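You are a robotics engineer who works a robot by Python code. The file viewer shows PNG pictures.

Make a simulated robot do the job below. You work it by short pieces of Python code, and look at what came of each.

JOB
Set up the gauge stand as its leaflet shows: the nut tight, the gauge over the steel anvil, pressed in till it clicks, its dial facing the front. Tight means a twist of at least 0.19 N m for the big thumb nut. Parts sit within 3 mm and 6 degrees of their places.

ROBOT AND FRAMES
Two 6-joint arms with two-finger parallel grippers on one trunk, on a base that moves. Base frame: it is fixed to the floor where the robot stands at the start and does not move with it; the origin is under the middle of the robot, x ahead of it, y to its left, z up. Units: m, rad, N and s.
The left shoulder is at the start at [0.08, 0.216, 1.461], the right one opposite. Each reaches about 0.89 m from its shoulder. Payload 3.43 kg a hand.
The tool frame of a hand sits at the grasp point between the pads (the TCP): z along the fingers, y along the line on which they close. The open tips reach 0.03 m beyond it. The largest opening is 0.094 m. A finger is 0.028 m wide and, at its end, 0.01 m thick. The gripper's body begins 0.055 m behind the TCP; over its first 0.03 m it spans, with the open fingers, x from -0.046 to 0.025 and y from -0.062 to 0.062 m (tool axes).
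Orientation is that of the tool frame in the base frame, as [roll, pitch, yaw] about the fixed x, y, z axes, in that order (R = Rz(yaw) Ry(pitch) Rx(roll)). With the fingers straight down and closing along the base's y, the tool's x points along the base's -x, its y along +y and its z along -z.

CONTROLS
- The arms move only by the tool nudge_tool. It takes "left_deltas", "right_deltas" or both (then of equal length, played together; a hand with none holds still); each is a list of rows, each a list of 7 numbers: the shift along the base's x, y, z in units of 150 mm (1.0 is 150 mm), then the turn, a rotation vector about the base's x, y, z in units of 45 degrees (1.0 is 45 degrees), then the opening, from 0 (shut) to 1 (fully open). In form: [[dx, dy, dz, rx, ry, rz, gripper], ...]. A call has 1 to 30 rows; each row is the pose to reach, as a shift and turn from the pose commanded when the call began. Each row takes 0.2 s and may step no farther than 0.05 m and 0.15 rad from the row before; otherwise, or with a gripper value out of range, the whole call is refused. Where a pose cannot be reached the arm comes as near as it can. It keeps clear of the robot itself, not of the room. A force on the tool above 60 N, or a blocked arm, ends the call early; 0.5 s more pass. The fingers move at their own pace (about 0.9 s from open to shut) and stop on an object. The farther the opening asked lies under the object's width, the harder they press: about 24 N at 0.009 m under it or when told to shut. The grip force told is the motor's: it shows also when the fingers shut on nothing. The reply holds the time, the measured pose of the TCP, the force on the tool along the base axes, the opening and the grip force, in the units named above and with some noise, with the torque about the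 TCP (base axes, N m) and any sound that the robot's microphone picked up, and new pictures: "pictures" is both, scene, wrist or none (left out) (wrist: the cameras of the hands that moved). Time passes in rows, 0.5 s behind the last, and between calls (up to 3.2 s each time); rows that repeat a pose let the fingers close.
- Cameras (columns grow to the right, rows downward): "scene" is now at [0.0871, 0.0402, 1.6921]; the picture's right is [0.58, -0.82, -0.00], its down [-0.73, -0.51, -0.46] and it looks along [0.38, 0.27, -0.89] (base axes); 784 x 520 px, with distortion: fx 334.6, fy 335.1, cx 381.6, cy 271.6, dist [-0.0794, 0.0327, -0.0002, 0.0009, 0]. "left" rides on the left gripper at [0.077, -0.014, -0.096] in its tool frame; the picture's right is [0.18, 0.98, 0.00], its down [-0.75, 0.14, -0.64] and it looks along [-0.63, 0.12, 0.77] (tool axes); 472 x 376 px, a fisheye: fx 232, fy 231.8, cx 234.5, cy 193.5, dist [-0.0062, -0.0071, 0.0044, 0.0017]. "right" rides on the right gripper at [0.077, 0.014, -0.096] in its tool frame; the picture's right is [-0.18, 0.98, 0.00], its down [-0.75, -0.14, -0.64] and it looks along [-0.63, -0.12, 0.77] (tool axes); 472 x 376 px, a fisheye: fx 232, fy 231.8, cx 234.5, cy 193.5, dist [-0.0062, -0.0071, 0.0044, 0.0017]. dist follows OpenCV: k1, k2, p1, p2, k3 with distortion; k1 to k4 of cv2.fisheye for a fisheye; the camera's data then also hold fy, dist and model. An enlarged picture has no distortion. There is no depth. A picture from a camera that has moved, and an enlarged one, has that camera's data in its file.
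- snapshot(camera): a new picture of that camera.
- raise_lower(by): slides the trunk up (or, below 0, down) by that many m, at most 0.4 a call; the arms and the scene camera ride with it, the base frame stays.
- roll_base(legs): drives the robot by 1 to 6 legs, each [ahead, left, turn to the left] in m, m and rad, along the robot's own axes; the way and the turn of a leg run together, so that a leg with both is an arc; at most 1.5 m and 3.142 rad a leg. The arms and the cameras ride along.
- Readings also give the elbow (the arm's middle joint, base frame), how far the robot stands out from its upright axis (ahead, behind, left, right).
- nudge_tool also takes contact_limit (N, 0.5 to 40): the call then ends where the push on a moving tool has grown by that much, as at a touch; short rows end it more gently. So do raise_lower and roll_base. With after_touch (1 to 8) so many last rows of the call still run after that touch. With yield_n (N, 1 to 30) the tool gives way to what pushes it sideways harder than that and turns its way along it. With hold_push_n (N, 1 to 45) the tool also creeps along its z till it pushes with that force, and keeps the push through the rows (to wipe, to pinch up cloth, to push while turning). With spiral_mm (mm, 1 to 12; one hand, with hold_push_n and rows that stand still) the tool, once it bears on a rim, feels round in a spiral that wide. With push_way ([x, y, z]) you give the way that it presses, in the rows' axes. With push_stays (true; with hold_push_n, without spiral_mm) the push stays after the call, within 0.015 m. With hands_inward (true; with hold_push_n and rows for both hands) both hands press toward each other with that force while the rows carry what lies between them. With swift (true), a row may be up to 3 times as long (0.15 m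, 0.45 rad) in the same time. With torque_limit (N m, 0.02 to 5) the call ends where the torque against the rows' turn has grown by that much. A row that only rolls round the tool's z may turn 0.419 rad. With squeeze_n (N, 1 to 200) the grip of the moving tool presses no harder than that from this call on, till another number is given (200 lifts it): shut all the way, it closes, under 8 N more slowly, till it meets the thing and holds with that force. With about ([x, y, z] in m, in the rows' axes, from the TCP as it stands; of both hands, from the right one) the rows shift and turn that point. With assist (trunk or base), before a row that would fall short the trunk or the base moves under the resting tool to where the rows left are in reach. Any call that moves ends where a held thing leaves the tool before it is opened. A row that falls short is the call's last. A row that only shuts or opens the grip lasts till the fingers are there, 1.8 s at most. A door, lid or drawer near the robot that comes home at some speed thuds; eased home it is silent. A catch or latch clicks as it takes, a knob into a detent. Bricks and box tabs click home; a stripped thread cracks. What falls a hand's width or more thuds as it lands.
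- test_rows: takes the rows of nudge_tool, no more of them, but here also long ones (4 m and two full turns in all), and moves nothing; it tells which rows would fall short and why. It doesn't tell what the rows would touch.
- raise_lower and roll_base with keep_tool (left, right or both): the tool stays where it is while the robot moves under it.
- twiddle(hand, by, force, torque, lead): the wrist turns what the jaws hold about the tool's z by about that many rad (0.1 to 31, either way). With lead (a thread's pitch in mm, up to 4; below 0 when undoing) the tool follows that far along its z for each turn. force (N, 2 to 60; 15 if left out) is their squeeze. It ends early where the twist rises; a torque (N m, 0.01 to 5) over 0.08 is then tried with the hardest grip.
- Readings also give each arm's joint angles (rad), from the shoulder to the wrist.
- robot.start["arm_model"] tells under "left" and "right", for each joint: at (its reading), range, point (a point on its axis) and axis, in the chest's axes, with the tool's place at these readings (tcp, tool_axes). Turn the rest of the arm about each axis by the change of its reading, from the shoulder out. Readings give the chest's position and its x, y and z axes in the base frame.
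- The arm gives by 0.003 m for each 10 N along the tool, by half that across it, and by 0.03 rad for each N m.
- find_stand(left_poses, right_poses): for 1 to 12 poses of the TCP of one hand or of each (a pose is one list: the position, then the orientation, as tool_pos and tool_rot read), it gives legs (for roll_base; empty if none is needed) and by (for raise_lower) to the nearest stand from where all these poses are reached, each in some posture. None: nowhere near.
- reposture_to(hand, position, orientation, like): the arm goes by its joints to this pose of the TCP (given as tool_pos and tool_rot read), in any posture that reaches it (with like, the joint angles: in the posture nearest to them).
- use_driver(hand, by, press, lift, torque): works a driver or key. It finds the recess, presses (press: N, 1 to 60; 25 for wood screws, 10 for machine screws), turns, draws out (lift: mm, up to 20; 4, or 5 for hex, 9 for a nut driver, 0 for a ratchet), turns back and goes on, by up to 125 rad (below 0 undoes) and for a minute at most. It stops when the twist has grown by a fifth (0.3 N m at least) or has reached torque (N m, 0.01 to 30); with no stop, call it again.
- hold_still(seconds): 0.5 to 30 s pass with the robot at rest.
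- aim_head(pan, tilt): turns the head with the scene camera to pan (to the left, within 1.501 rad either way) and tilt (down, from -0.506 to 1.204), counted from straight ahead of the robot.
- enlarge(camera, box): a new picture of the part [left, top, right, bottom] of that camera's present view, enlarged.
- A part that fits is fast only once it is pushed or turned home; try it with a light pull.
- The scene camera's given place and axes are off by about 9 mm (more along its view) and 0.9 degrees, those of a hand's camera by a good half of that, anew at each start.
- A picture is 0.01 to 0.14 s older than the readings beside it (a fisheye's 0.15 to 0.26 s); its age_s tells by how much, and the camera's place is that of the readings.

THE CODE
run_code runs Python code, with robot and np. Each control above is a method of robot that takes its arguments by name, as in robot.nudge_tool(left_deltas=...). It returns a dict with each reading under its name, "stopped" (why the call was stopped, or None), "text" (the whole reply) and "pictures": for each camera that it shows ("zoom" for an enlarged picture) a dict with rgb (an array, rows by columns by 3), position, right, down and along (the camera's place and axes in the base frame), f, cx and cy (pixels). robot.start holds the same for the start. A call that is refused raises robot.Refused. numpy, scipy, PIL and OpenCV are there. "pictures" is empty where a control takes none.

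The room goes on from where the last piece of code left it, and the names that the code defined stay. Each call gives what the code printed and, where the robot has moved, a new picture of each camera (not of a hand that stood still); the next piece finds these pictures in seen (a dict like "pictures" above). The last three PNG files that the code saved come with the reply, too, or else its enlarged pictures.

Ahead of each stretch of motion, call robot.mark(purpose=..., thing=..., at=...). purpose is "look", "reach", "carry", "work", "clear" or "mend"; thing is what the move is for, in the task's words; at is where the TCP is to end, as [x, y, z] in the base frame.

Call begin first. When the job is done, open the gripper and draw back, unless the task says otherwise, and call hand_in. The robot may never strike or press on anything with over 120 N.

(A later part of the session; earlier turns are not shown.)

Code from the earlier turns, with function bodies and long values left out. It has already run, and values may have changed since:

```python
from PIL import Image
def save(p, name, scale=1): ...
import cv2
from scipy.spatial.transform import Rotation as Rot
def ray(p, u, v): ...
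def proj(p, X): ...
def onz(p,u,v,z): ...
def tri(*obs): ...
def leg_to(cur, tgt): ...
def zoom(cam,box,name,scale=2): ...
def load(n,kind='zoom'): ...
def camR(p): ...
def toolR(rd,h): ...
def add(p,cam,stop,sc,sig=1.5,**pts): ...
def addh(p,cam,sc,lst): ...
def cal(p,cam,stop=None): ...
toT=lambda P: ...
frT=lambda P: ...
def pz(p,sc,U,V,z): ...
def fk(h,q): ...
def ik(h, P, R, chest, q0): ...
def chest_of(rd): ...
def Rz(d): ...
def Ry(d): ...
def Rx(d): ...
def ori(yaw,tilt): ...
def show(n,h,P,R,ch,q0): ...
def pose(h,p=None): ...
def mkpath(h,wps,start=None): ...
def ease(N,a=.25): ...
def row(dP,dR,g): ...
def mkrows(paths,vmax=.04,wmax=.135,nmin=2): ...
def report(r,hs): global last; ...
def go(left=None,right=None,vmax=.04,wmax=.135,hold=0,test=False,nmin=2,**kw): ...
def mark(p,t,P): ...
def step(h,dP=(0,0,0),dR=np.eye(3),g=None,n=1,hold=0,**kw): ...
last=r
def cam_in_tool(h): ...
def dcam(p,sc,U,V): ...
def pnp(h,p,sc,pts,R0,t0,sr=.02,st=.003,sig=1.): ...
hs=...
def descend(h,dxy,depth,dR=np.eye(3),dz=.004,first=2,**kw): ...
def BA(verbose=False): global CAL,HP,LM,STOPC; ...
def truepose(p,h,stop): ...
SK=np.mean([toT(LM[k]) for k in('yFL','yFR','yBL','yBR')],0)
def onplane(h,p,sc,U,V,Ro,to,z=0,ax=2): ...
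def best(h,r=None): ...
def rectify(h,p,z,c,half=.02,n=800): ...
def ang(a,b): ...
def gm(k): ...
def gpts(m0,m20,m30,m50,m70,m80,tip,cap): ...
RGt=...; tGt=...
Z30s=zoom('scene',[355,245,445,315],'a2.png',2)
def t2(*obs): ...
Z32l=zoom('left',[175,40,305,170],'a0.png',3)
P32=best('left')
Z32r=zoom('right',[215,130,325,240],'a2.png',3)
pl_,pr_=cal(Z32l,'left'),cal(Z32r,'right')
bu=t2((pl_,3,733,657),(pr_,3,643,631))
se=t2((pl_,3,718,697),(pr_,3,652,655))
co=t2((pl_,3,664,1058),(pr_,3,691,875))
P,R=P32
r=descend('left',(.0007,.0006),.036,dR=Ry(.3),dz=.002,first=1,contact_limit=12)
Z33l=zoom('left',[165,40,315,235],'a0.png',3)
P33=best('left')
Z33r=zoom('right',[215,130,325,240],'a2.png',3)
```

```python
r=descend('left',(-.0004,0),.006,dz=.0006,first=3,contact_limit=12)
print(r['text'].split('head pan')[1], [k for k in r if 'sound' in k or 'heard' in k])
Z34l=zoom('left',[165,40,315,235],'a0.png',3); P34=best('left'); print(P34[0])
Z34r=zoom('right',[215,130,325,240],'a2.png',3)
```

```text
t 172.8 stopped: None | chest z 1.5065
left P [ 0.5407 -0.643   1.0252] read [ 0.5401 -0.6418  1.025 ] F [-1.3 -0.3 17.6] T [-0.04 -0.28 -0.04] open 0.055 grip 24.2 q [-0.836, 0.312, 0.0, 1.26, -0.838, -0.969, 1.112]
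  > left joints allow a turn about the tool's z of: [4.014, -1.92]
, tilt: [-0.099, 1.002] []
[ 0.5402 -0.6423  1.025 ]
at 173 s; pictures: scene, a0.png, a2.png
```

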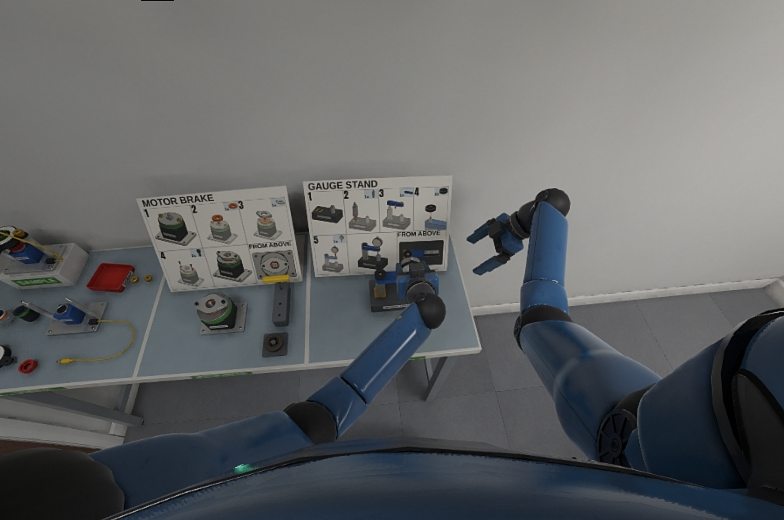

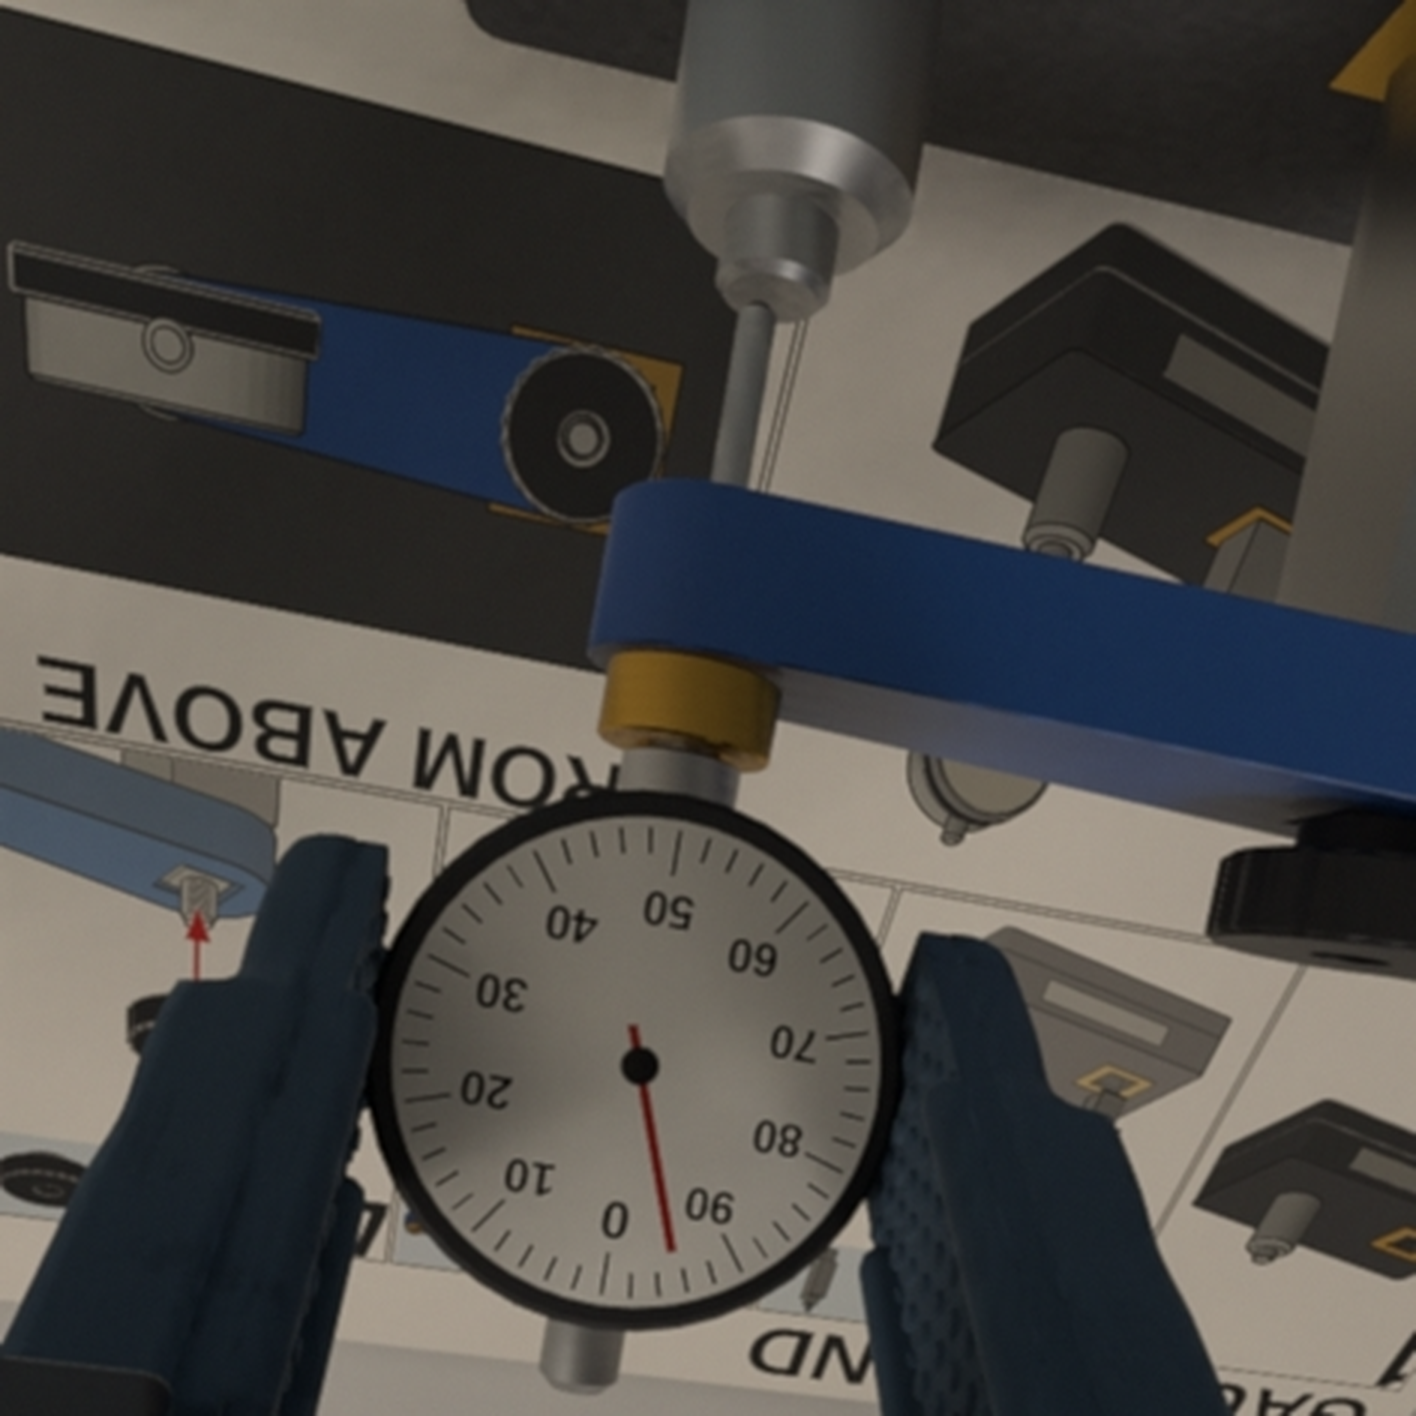

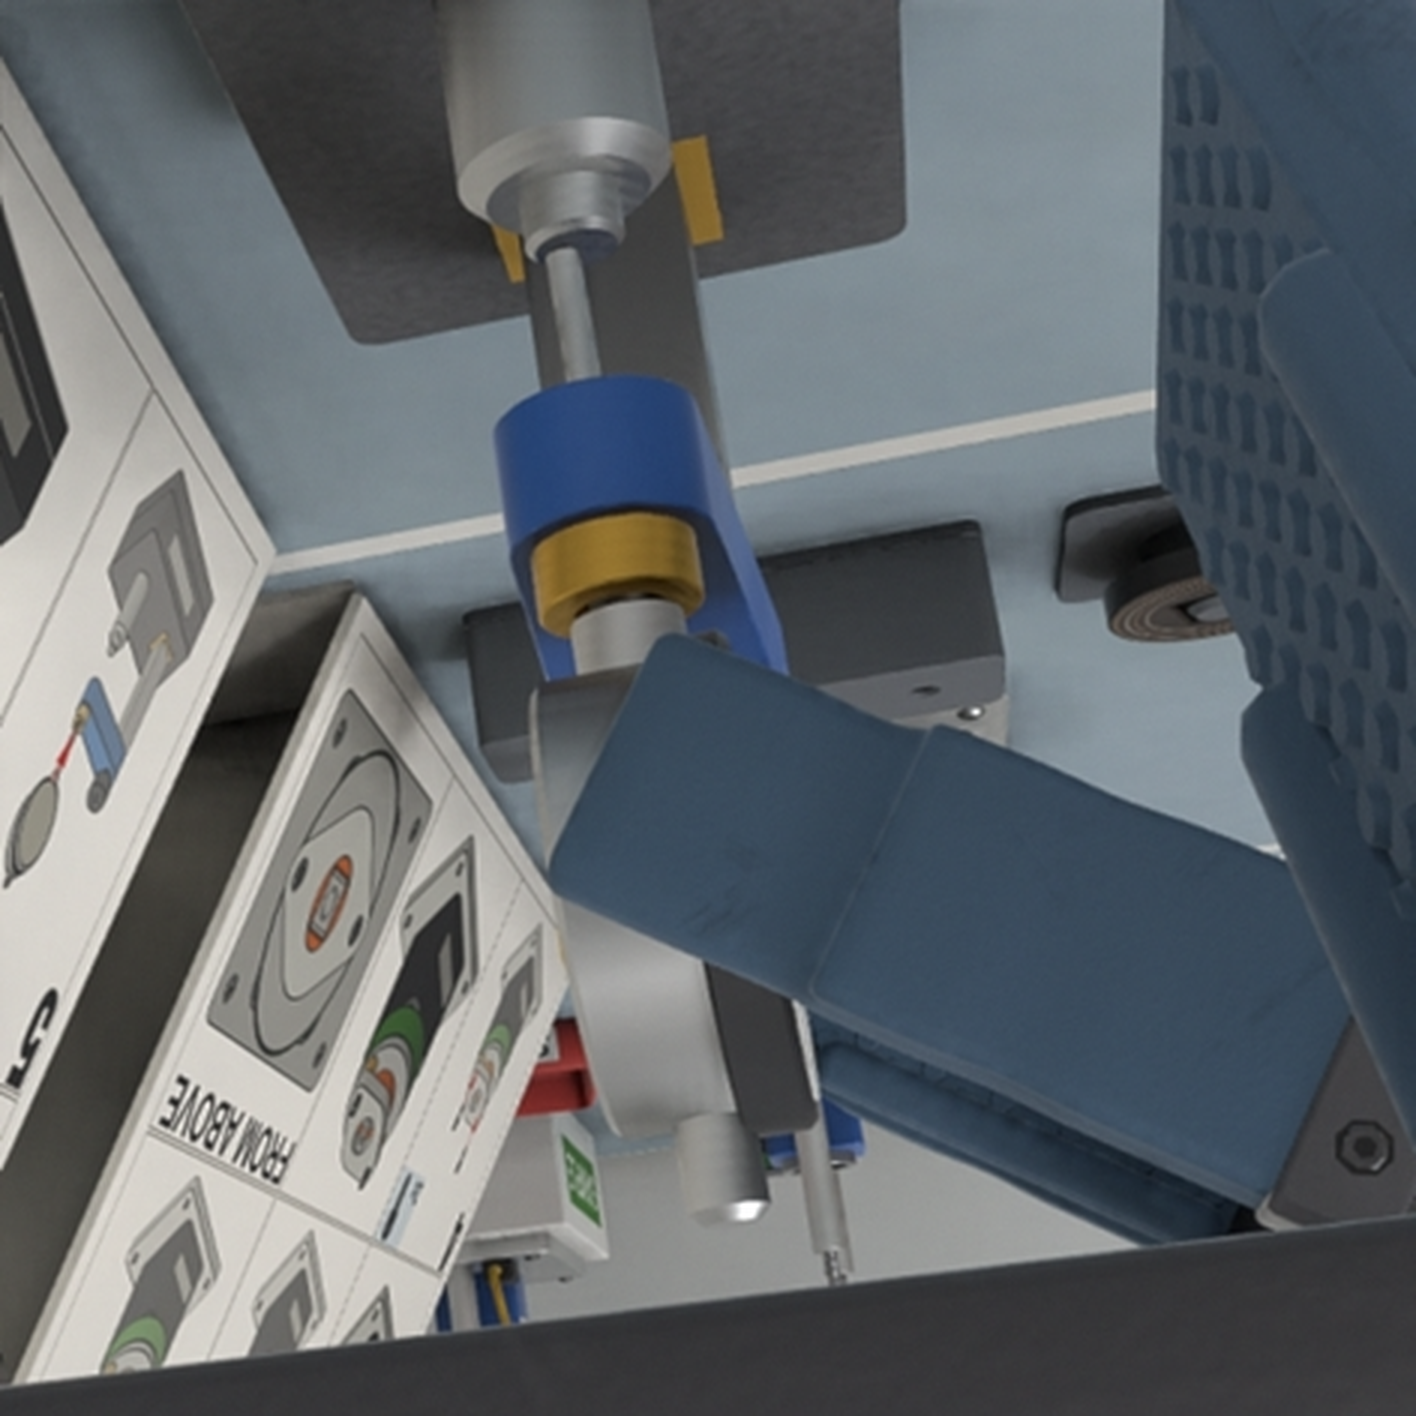

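```python
def zg(cam,box,name,sc=2,g=.7):
    z=zoom(cam,box,name,sc); im=np.asarray(z['rgb']).astype(float)/255; im=(im/np.percentile(im,99.5)).clip(0,1)**g
    Image.fromarray((im*255).astype(np.uint8)).resize((int(im.shape[1]*sc),int(im.shape[0]*sc)),Image.LANCZOS).save(name); return z
Z34a=zg('left',[230,50,266,86],'a0.png'); Z34b=zg('left',[218,108,256,146],'a1.png'); Z34c=zg('left',[315,15,385,85],'a2.png')
```

```text
at 173 s; pictures: a0.png, a1.png, a2.png
```

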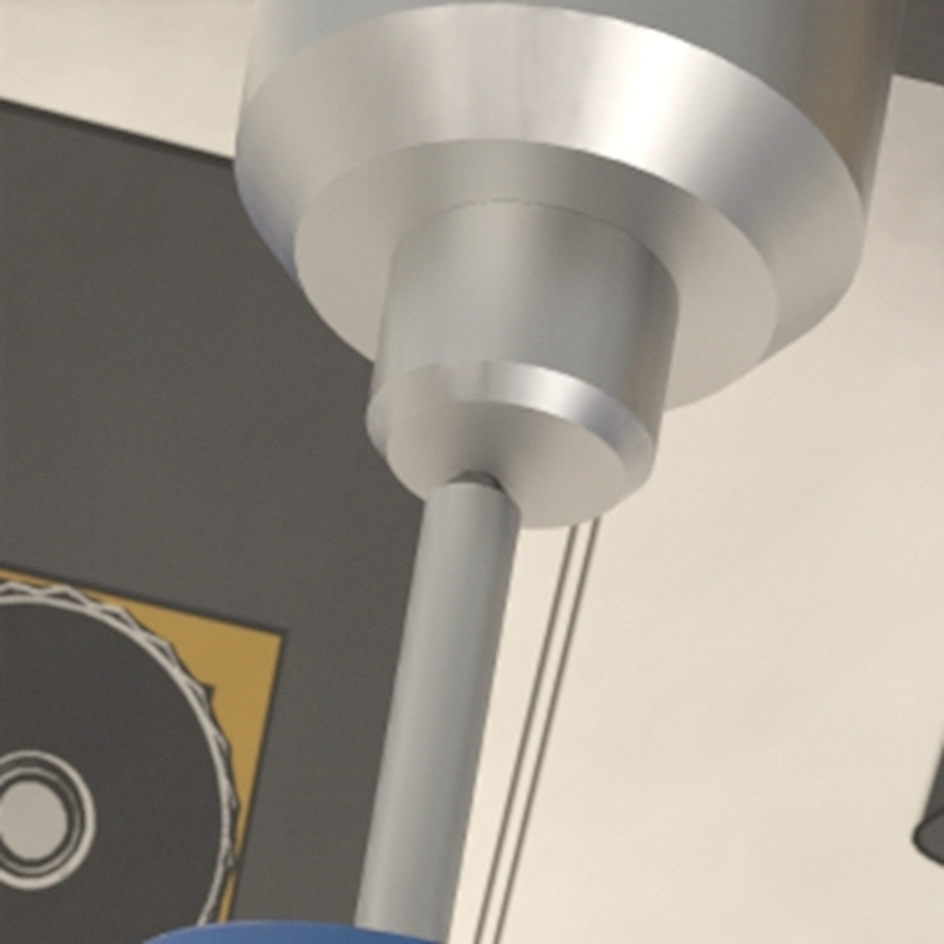

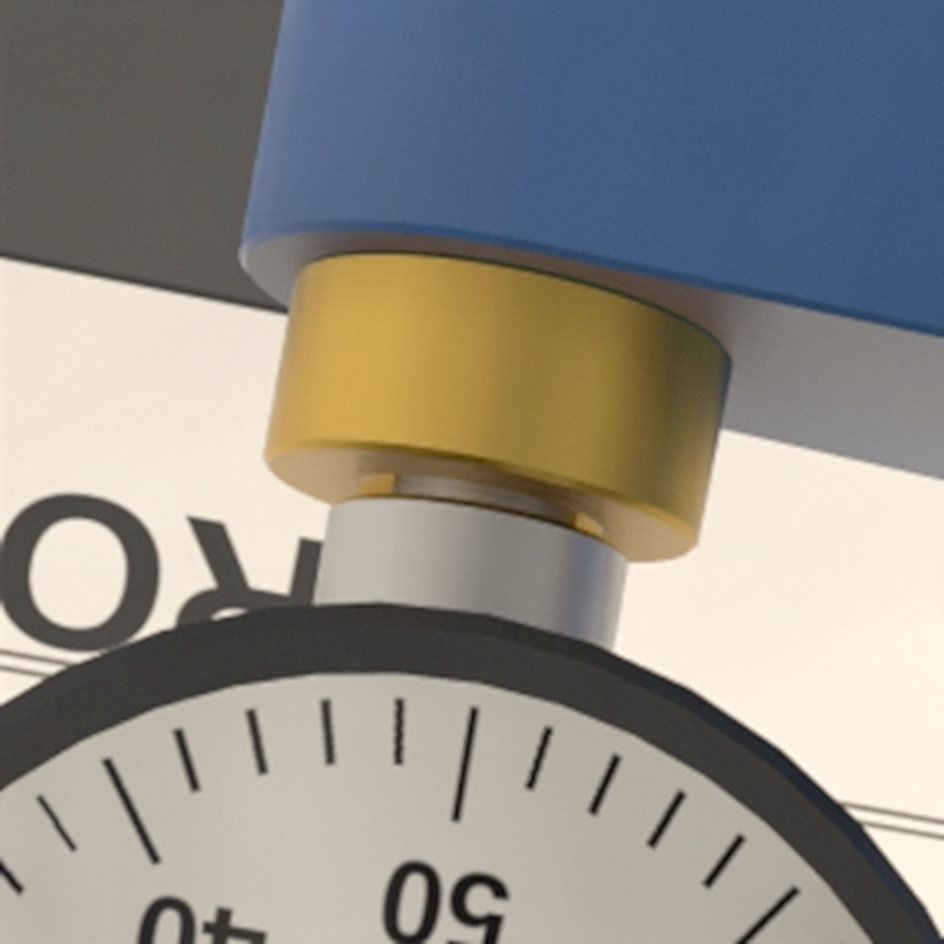

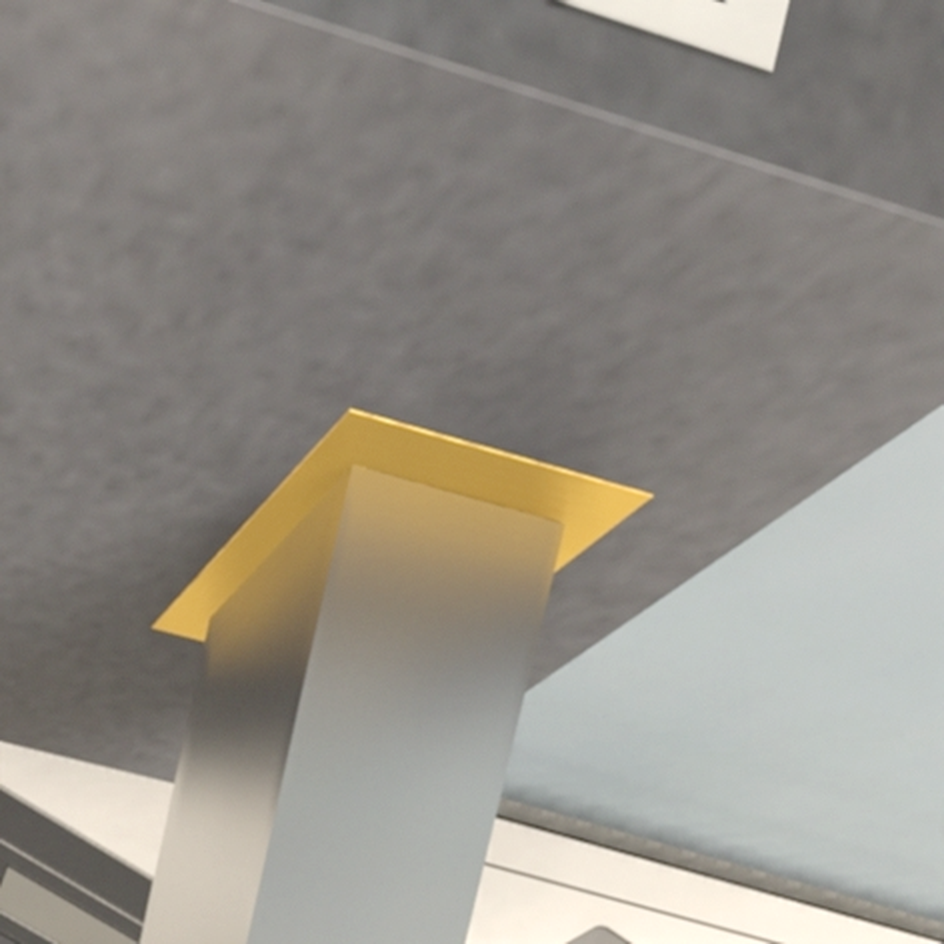

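```python
Z34d=zg('right',[251,132,277,158],'a0.png'); Z34e=zg('right',[255,162,283,190],'a1.png'); Z34f=zg('left',[215,20,385,180],'a2.png',3)
```

```text
at 173 s; pictures: a0.png, a1.png, a2.png
```

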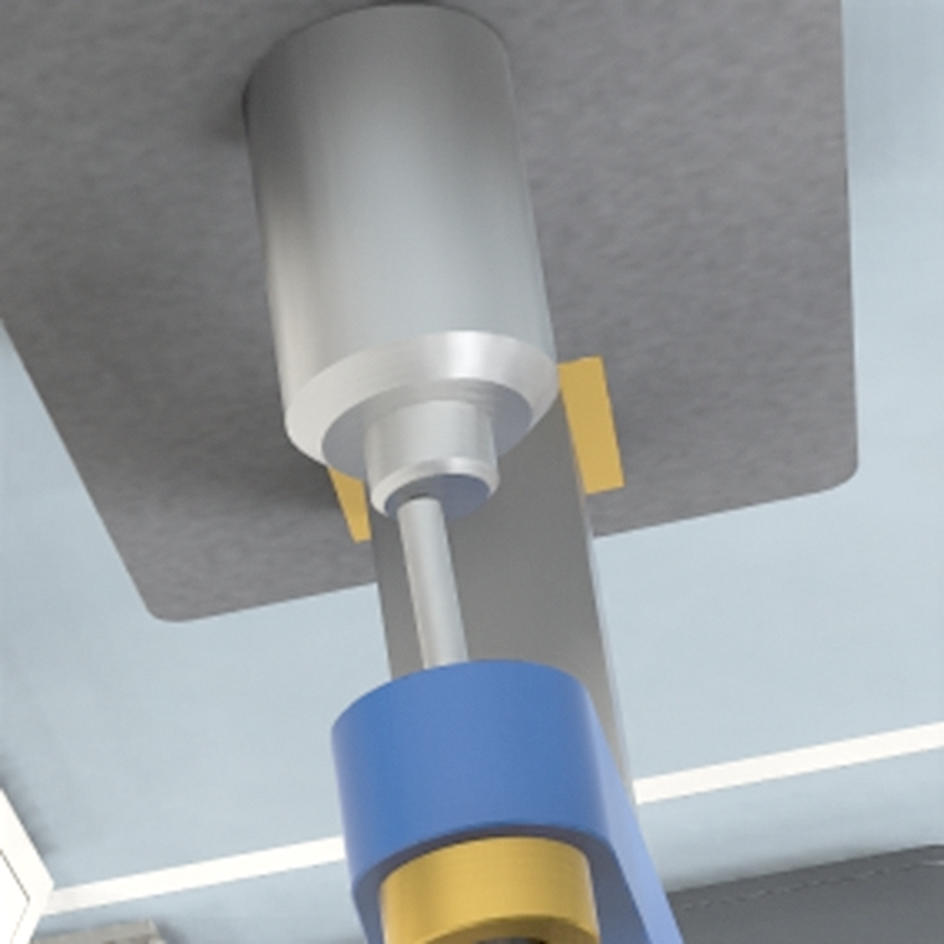

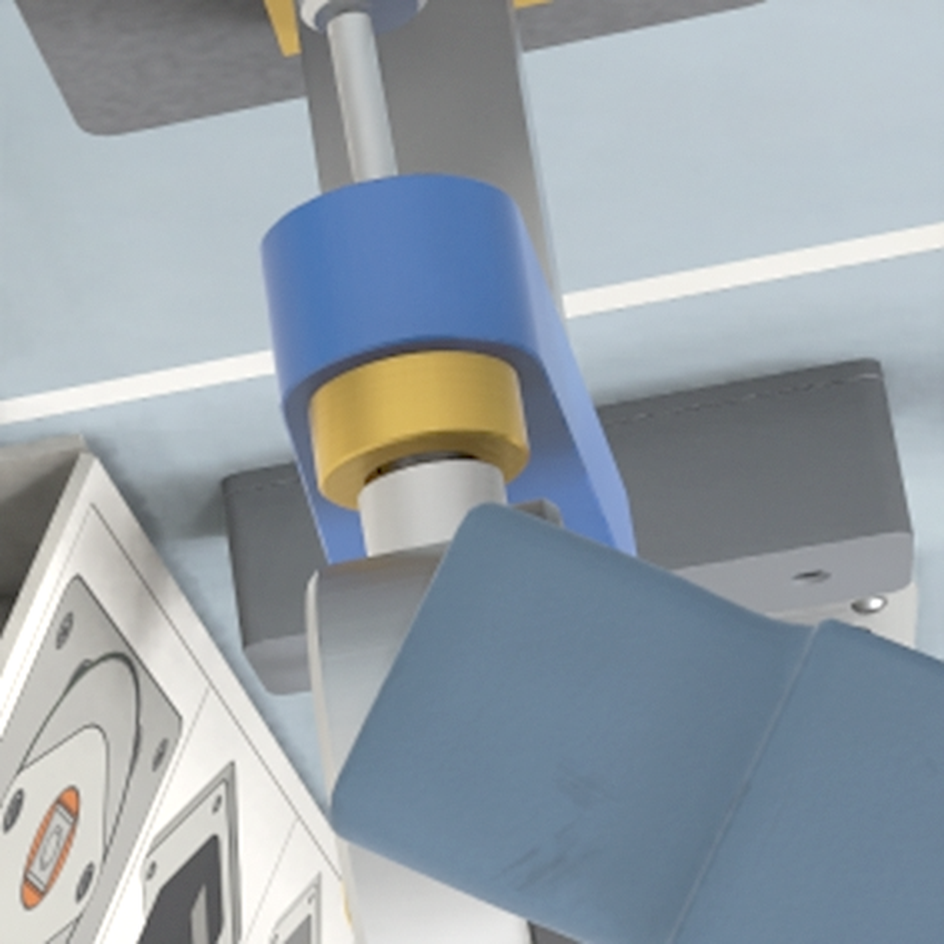

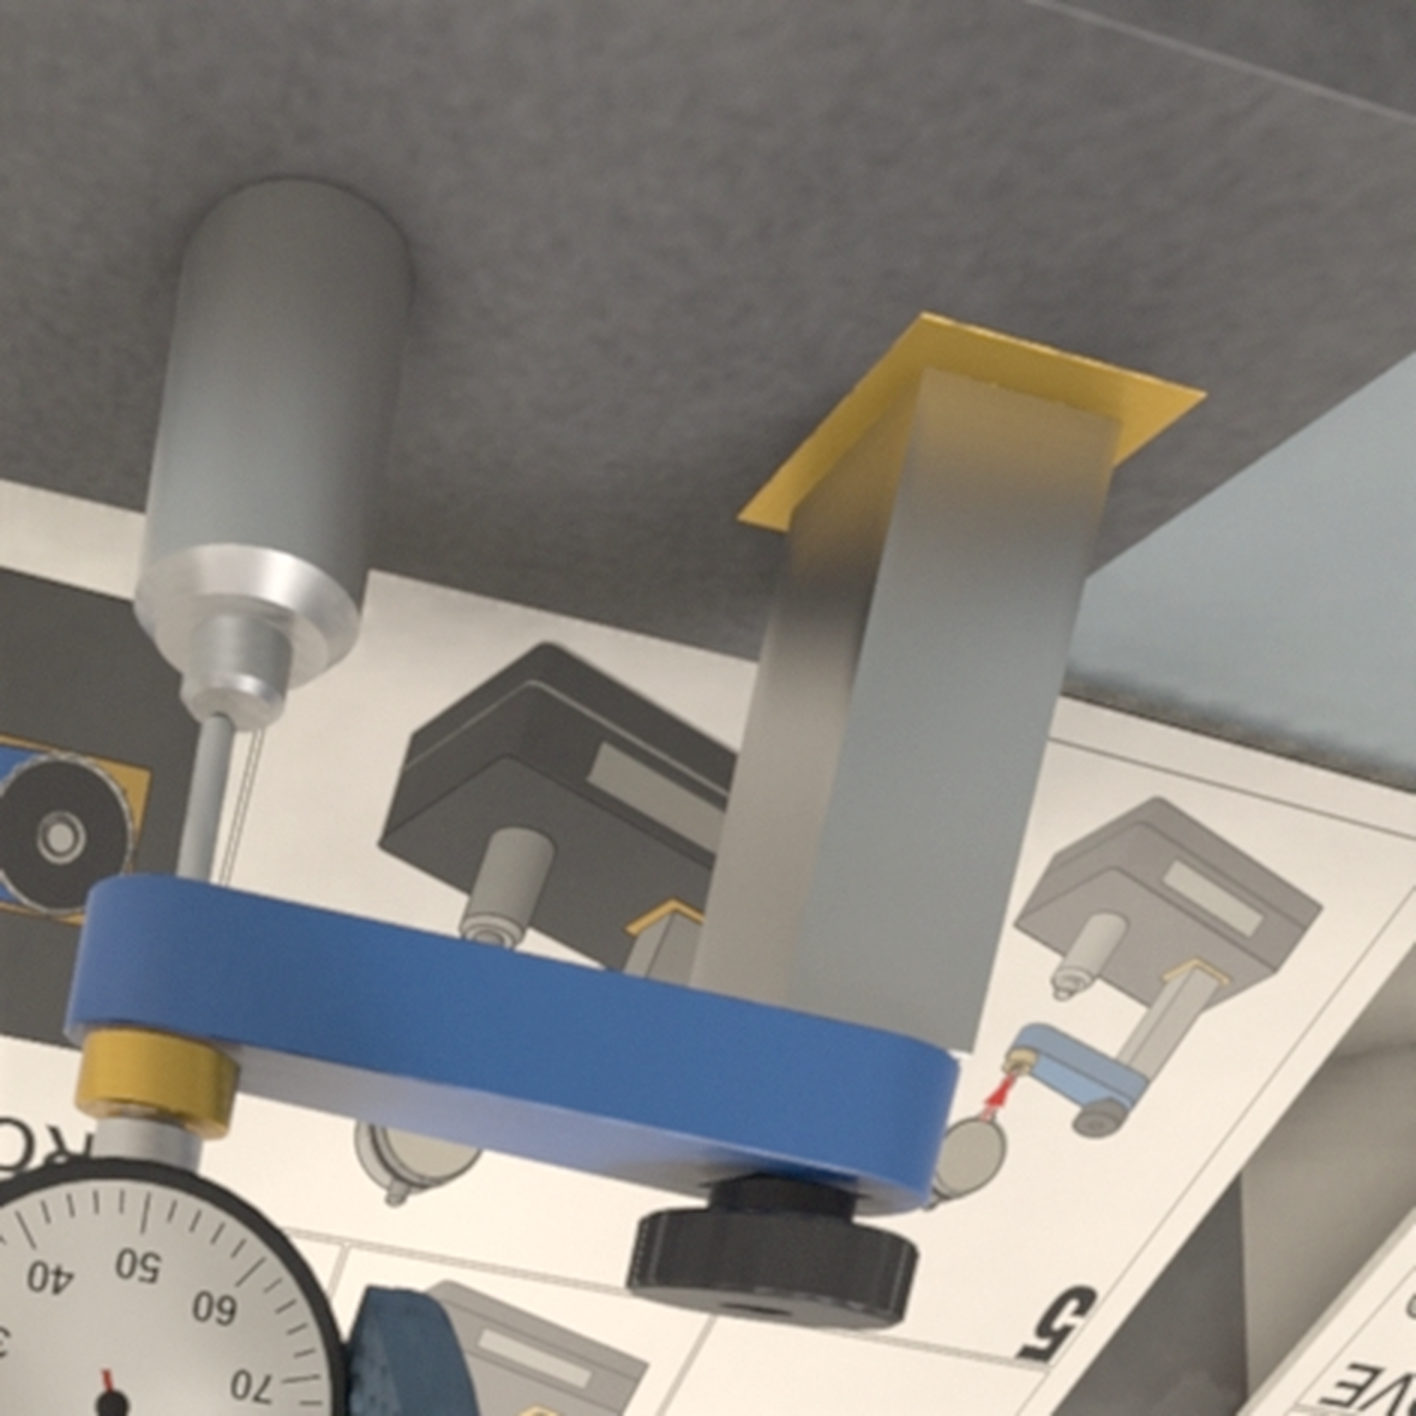

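```python
a,b,d_,e_=cal(Z34a,'left'),cal(Z34b,'left'),cal(Z34d,'right'),cal(Z34e,'right')
an=t2((a,2,505,463),(d_,2,437,497)); tp=t2((a,2,477,478),(d_,2,418,498)); bu=t2((b,2,482,506),(e_,2,422,476)); co=t2((b,2,478,539),(e_,2,431,484))
for n,x in zip(('anvil','tip','bush','collar'),(an,tp,bu,co)): print(n,x[0],((x[0]-an[0])*1000).round(1),x[1])
P,R=P34
Rs,ts=pnp('left',Z34f,3,[((-hs,-hs,0),(923,313)),((-hs,hs,0),(1207,393)),((hs,-hs,0),(737,518)),((0,-.08,.0452),(231,707))],R.T,R.T@(SK-P),sr=.005,st=.002,sig=1.5)
print(P+R@ts,Rot.from_matrix(R@Rs).as_rotvec(degrees=True))
for n,k in dict(bFR=(923,369),bFL=(1120,420),tFL=(973,1053),tFR=(791,1003)).items(): print(n,onplane('left',Z34f,3,*k,Rs,ts,-.012,0))
print('bush',onplane('left',Z34f,3,153,1120,Rs,ts,0,0),'nut top',onplane('left',Z34f,3,760,1308,Rs,ts,0,0))
RG2,tG2=pnp('left',Z34l,3,gpts((603,1294),(407,1101),(430,957),(681,832),(869,1033),(843,1173),(761,301),(0,0))[:7],RGt,tGt,sr=.02,sig=1.5)
print('gauge rot in stand frame',Rot.from_matrix(Rs.T@RG2).as_rotvec(degrees=True), Rs.T@(tG2-ts))
print(last['left_torque'],toT(last['left_torque']),toT(last['left_force']))
```

```text
anvil [ 0.5616 -0.6421  0.9349] [0. 0. 0.] [0.0011, 0.0011]
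tip [ 0.5633 -0.643   0.935 ] [ 1.7 -0.9  0.1] [0.001, 0.001]
bush [ 0.5626 -0.6433  0.9814] [ 1.  -1.2 46.5] [0.0007, 0.0007]
collar [ 0.5619 -0.6433  0.9826] [ 0.3 -1.2 47.7] [0.0009, 0.0009]
pnp dt mm [-0.89  0.    0.82] drot deg [-0.04 -0.12  0.12] res 0.77
[ 0.564  -0.5607  0.8892] [ 0.125  -0.1244 -0.0349]
bFR [-0.012  -0.0127  0.0012]
bFL [-0.012   0.0113  0.0007]
tFL [-0.012   0.0111  0.0696]
tFR [-0.012  -0.0123  0.0684]
bush [ 0.     -0.0812  0.0923] nut top [ 0.     -0.0007  0.1013]
pnp dt mm [-0.74  0.22  0.2 ] drot deg [-0.87  0.74  0.76] res 0.48
gauge rot in stand frame [ 0.4469 -0.8811  0.2523] [ 0.0002 -0.0814  0.1265]
[0.2, -0.2, -0.04] [-0.0442 -0.2794 -0.04  ] [-1.2646 -0.3013 17.6   ]
at 173 s; pictures: none, as the robot has not moved
```

```python
mark('work','gauge',P+[0,.002,0])
r=step('left',(.0003,.0035,0),n=7,contact_limit=10)
print(r['text'].split('head pan')[1])
Z35l=zoom('left',[165,40,315,235],'a0.png',3); P35=best('left'); print(P35[0])
Z35a=zg('left',[230,50,266,86],'a1.png'); Z35b=zg('left',[218,108,256,146],'a2.png')
```

```text
t 174.4 stopped: None | chest z 1.5053
left P [ 0.5403 -0.6409  1.0248] read [ 0.5401 -0.6412  1.0247] F [-0.4 -4.  16.2] T [-0.22 -0.26 -0.05] open 0.055 grip 23.9 q [-0.833, 0.307, 0.0, 1.271, -0.827, -0.963, 1.105]
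  > left joints allow a turn about the tool's z of: [4.014, -1.92]
, tilt: [-0.099, 1.002]
[ 0.5399 -0.6416  1.0246]
at 174 s; pictures: scene, a0.png, a1.png, a2.png
```

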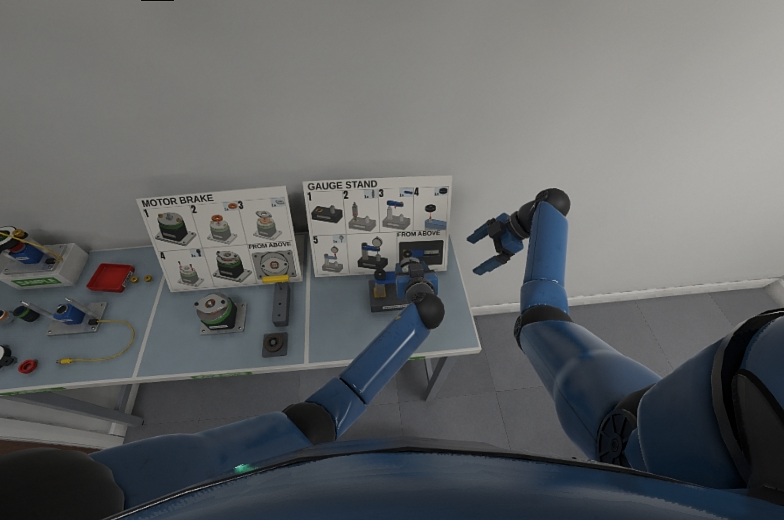

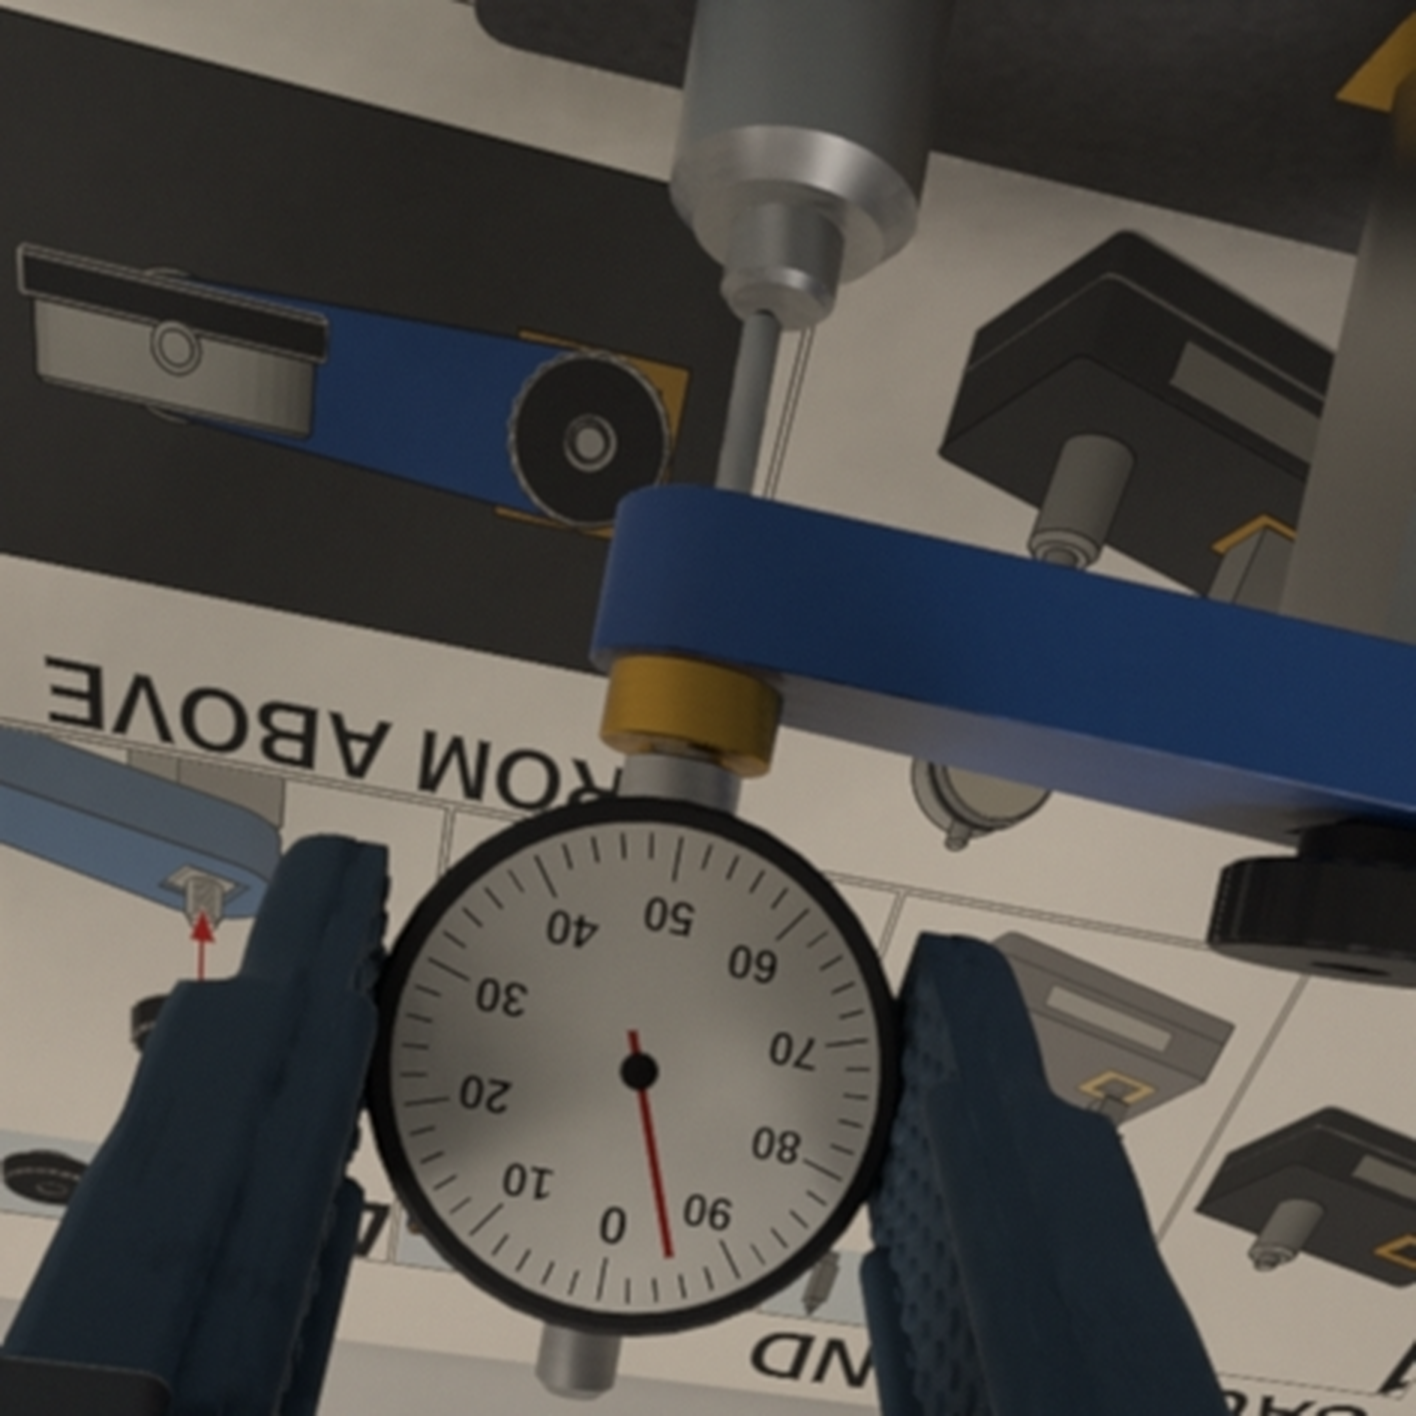

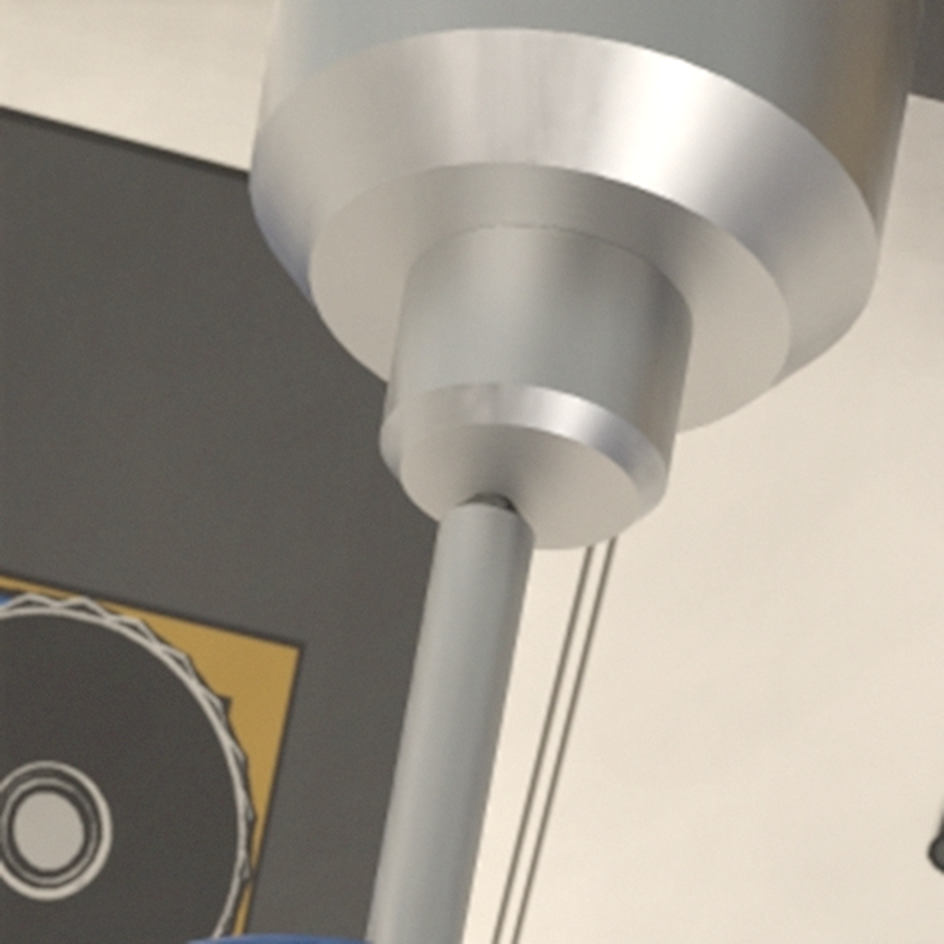

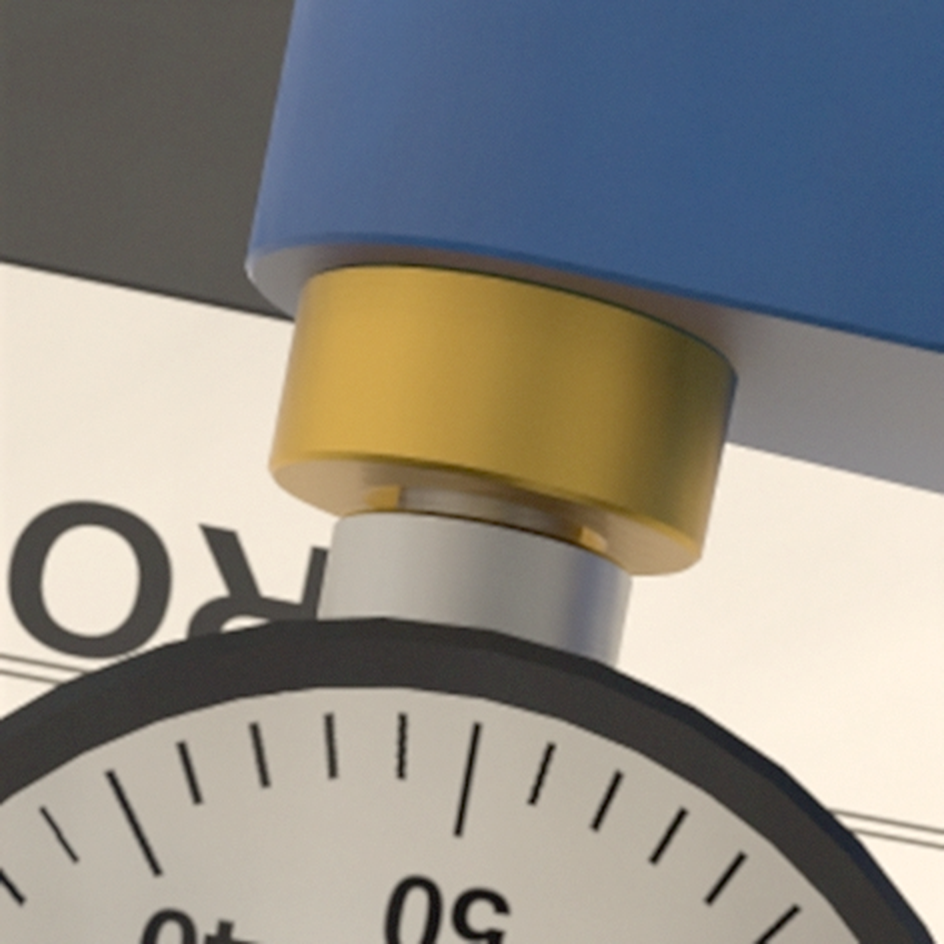

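```python
Z35s=zoom('scene',[355,245,445,315],'a0.png',2)
A=np.asarray(Z30s['rgb']).astype(np.uint8)[160:420,170:330]; B=np.asarray(Z35s['rgb']).astype(np.uint8)[160:420,170:330]
im=np.concatenate([A,B],1).astype(float)/255
Image.fromarray((im**.6*255).astype(np.uint8)).resize((1280,1040),Image.LANCZOS).save('a1.png')
def shift(pa,pb,box,pad=14):
    ga,gb=[cv2.GaussianBlur(cv2.cvtColor(np.asarray(p['rgb']).astype(np.uint8),cv2.COLOR_RGB2GRAY).astype(np.float32),(0,0),.8) for p in(pa,pb)]
    x0,y0,x1,y1=box; m=cv2.matchTemplate(gb[y0-pad:y1+pad,x0-pad:x1+pad],ga[y0:y1,x0:x1],cv2.TM_CCOEFF_NORMED)
    j,i=np.unravel_index(m.argmax(),m.shape); sp=lambda a,b,c:(a-c)/(2*(a-2*b+c))
    return np.array([i-pad+sp(*m[j,i-1:i+2]),j-pad+sp(*m[j-1:j+2,i])]).round(2),round(float(m.max()),3)
print('plate',shift(Z30s,Z35s,(190,365,215,400)),'nut',shift(Z30s,Z35s,(222,198,258,232)),'nutrim',shift(Z30s,Z35s,(190,225,225,285)))
print('11N->19N left: anvil',shift(Z33l,Z34l,(215,30,300,85)),'arm end',shift(Z33l,Z34l,(190,205,262,250)))
print('11N->19N right: anvil',shift(Z33r,Z34r,(152,36,228,78)),'arm end',shift(Z33r,Z34r,(172,160,238,198)))
print('0N->19N right: anvil',shift(Z32r,Z34r,(155,38,231,78)),'arm end',shift(Z32r,Z34r,(178,168,242,202)))
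```

```text
plate (array([-1.57, -1.94]), 0.988) nut (array([ 2.13, -3.06]), 0.986) nutrim (array([ 2.23, -3.03]), 0.981)
11N->19N left: anvil (array([5.23, 3.22]), 0.99) arm end (array([2.57, 1.79]), 0.95)
11N->19N right: anvil (array([-2.79, -1.09]), 0.992) arm end (array([-2.19, -1.9 ]), 0.993)
0N->19N right: anvil (array([-5.9 , -2.72]), 0.98) arm end (array([-7.12, -8.5 ]), 0.929)
at 174 s; pictures: a0.png, a1.png
```

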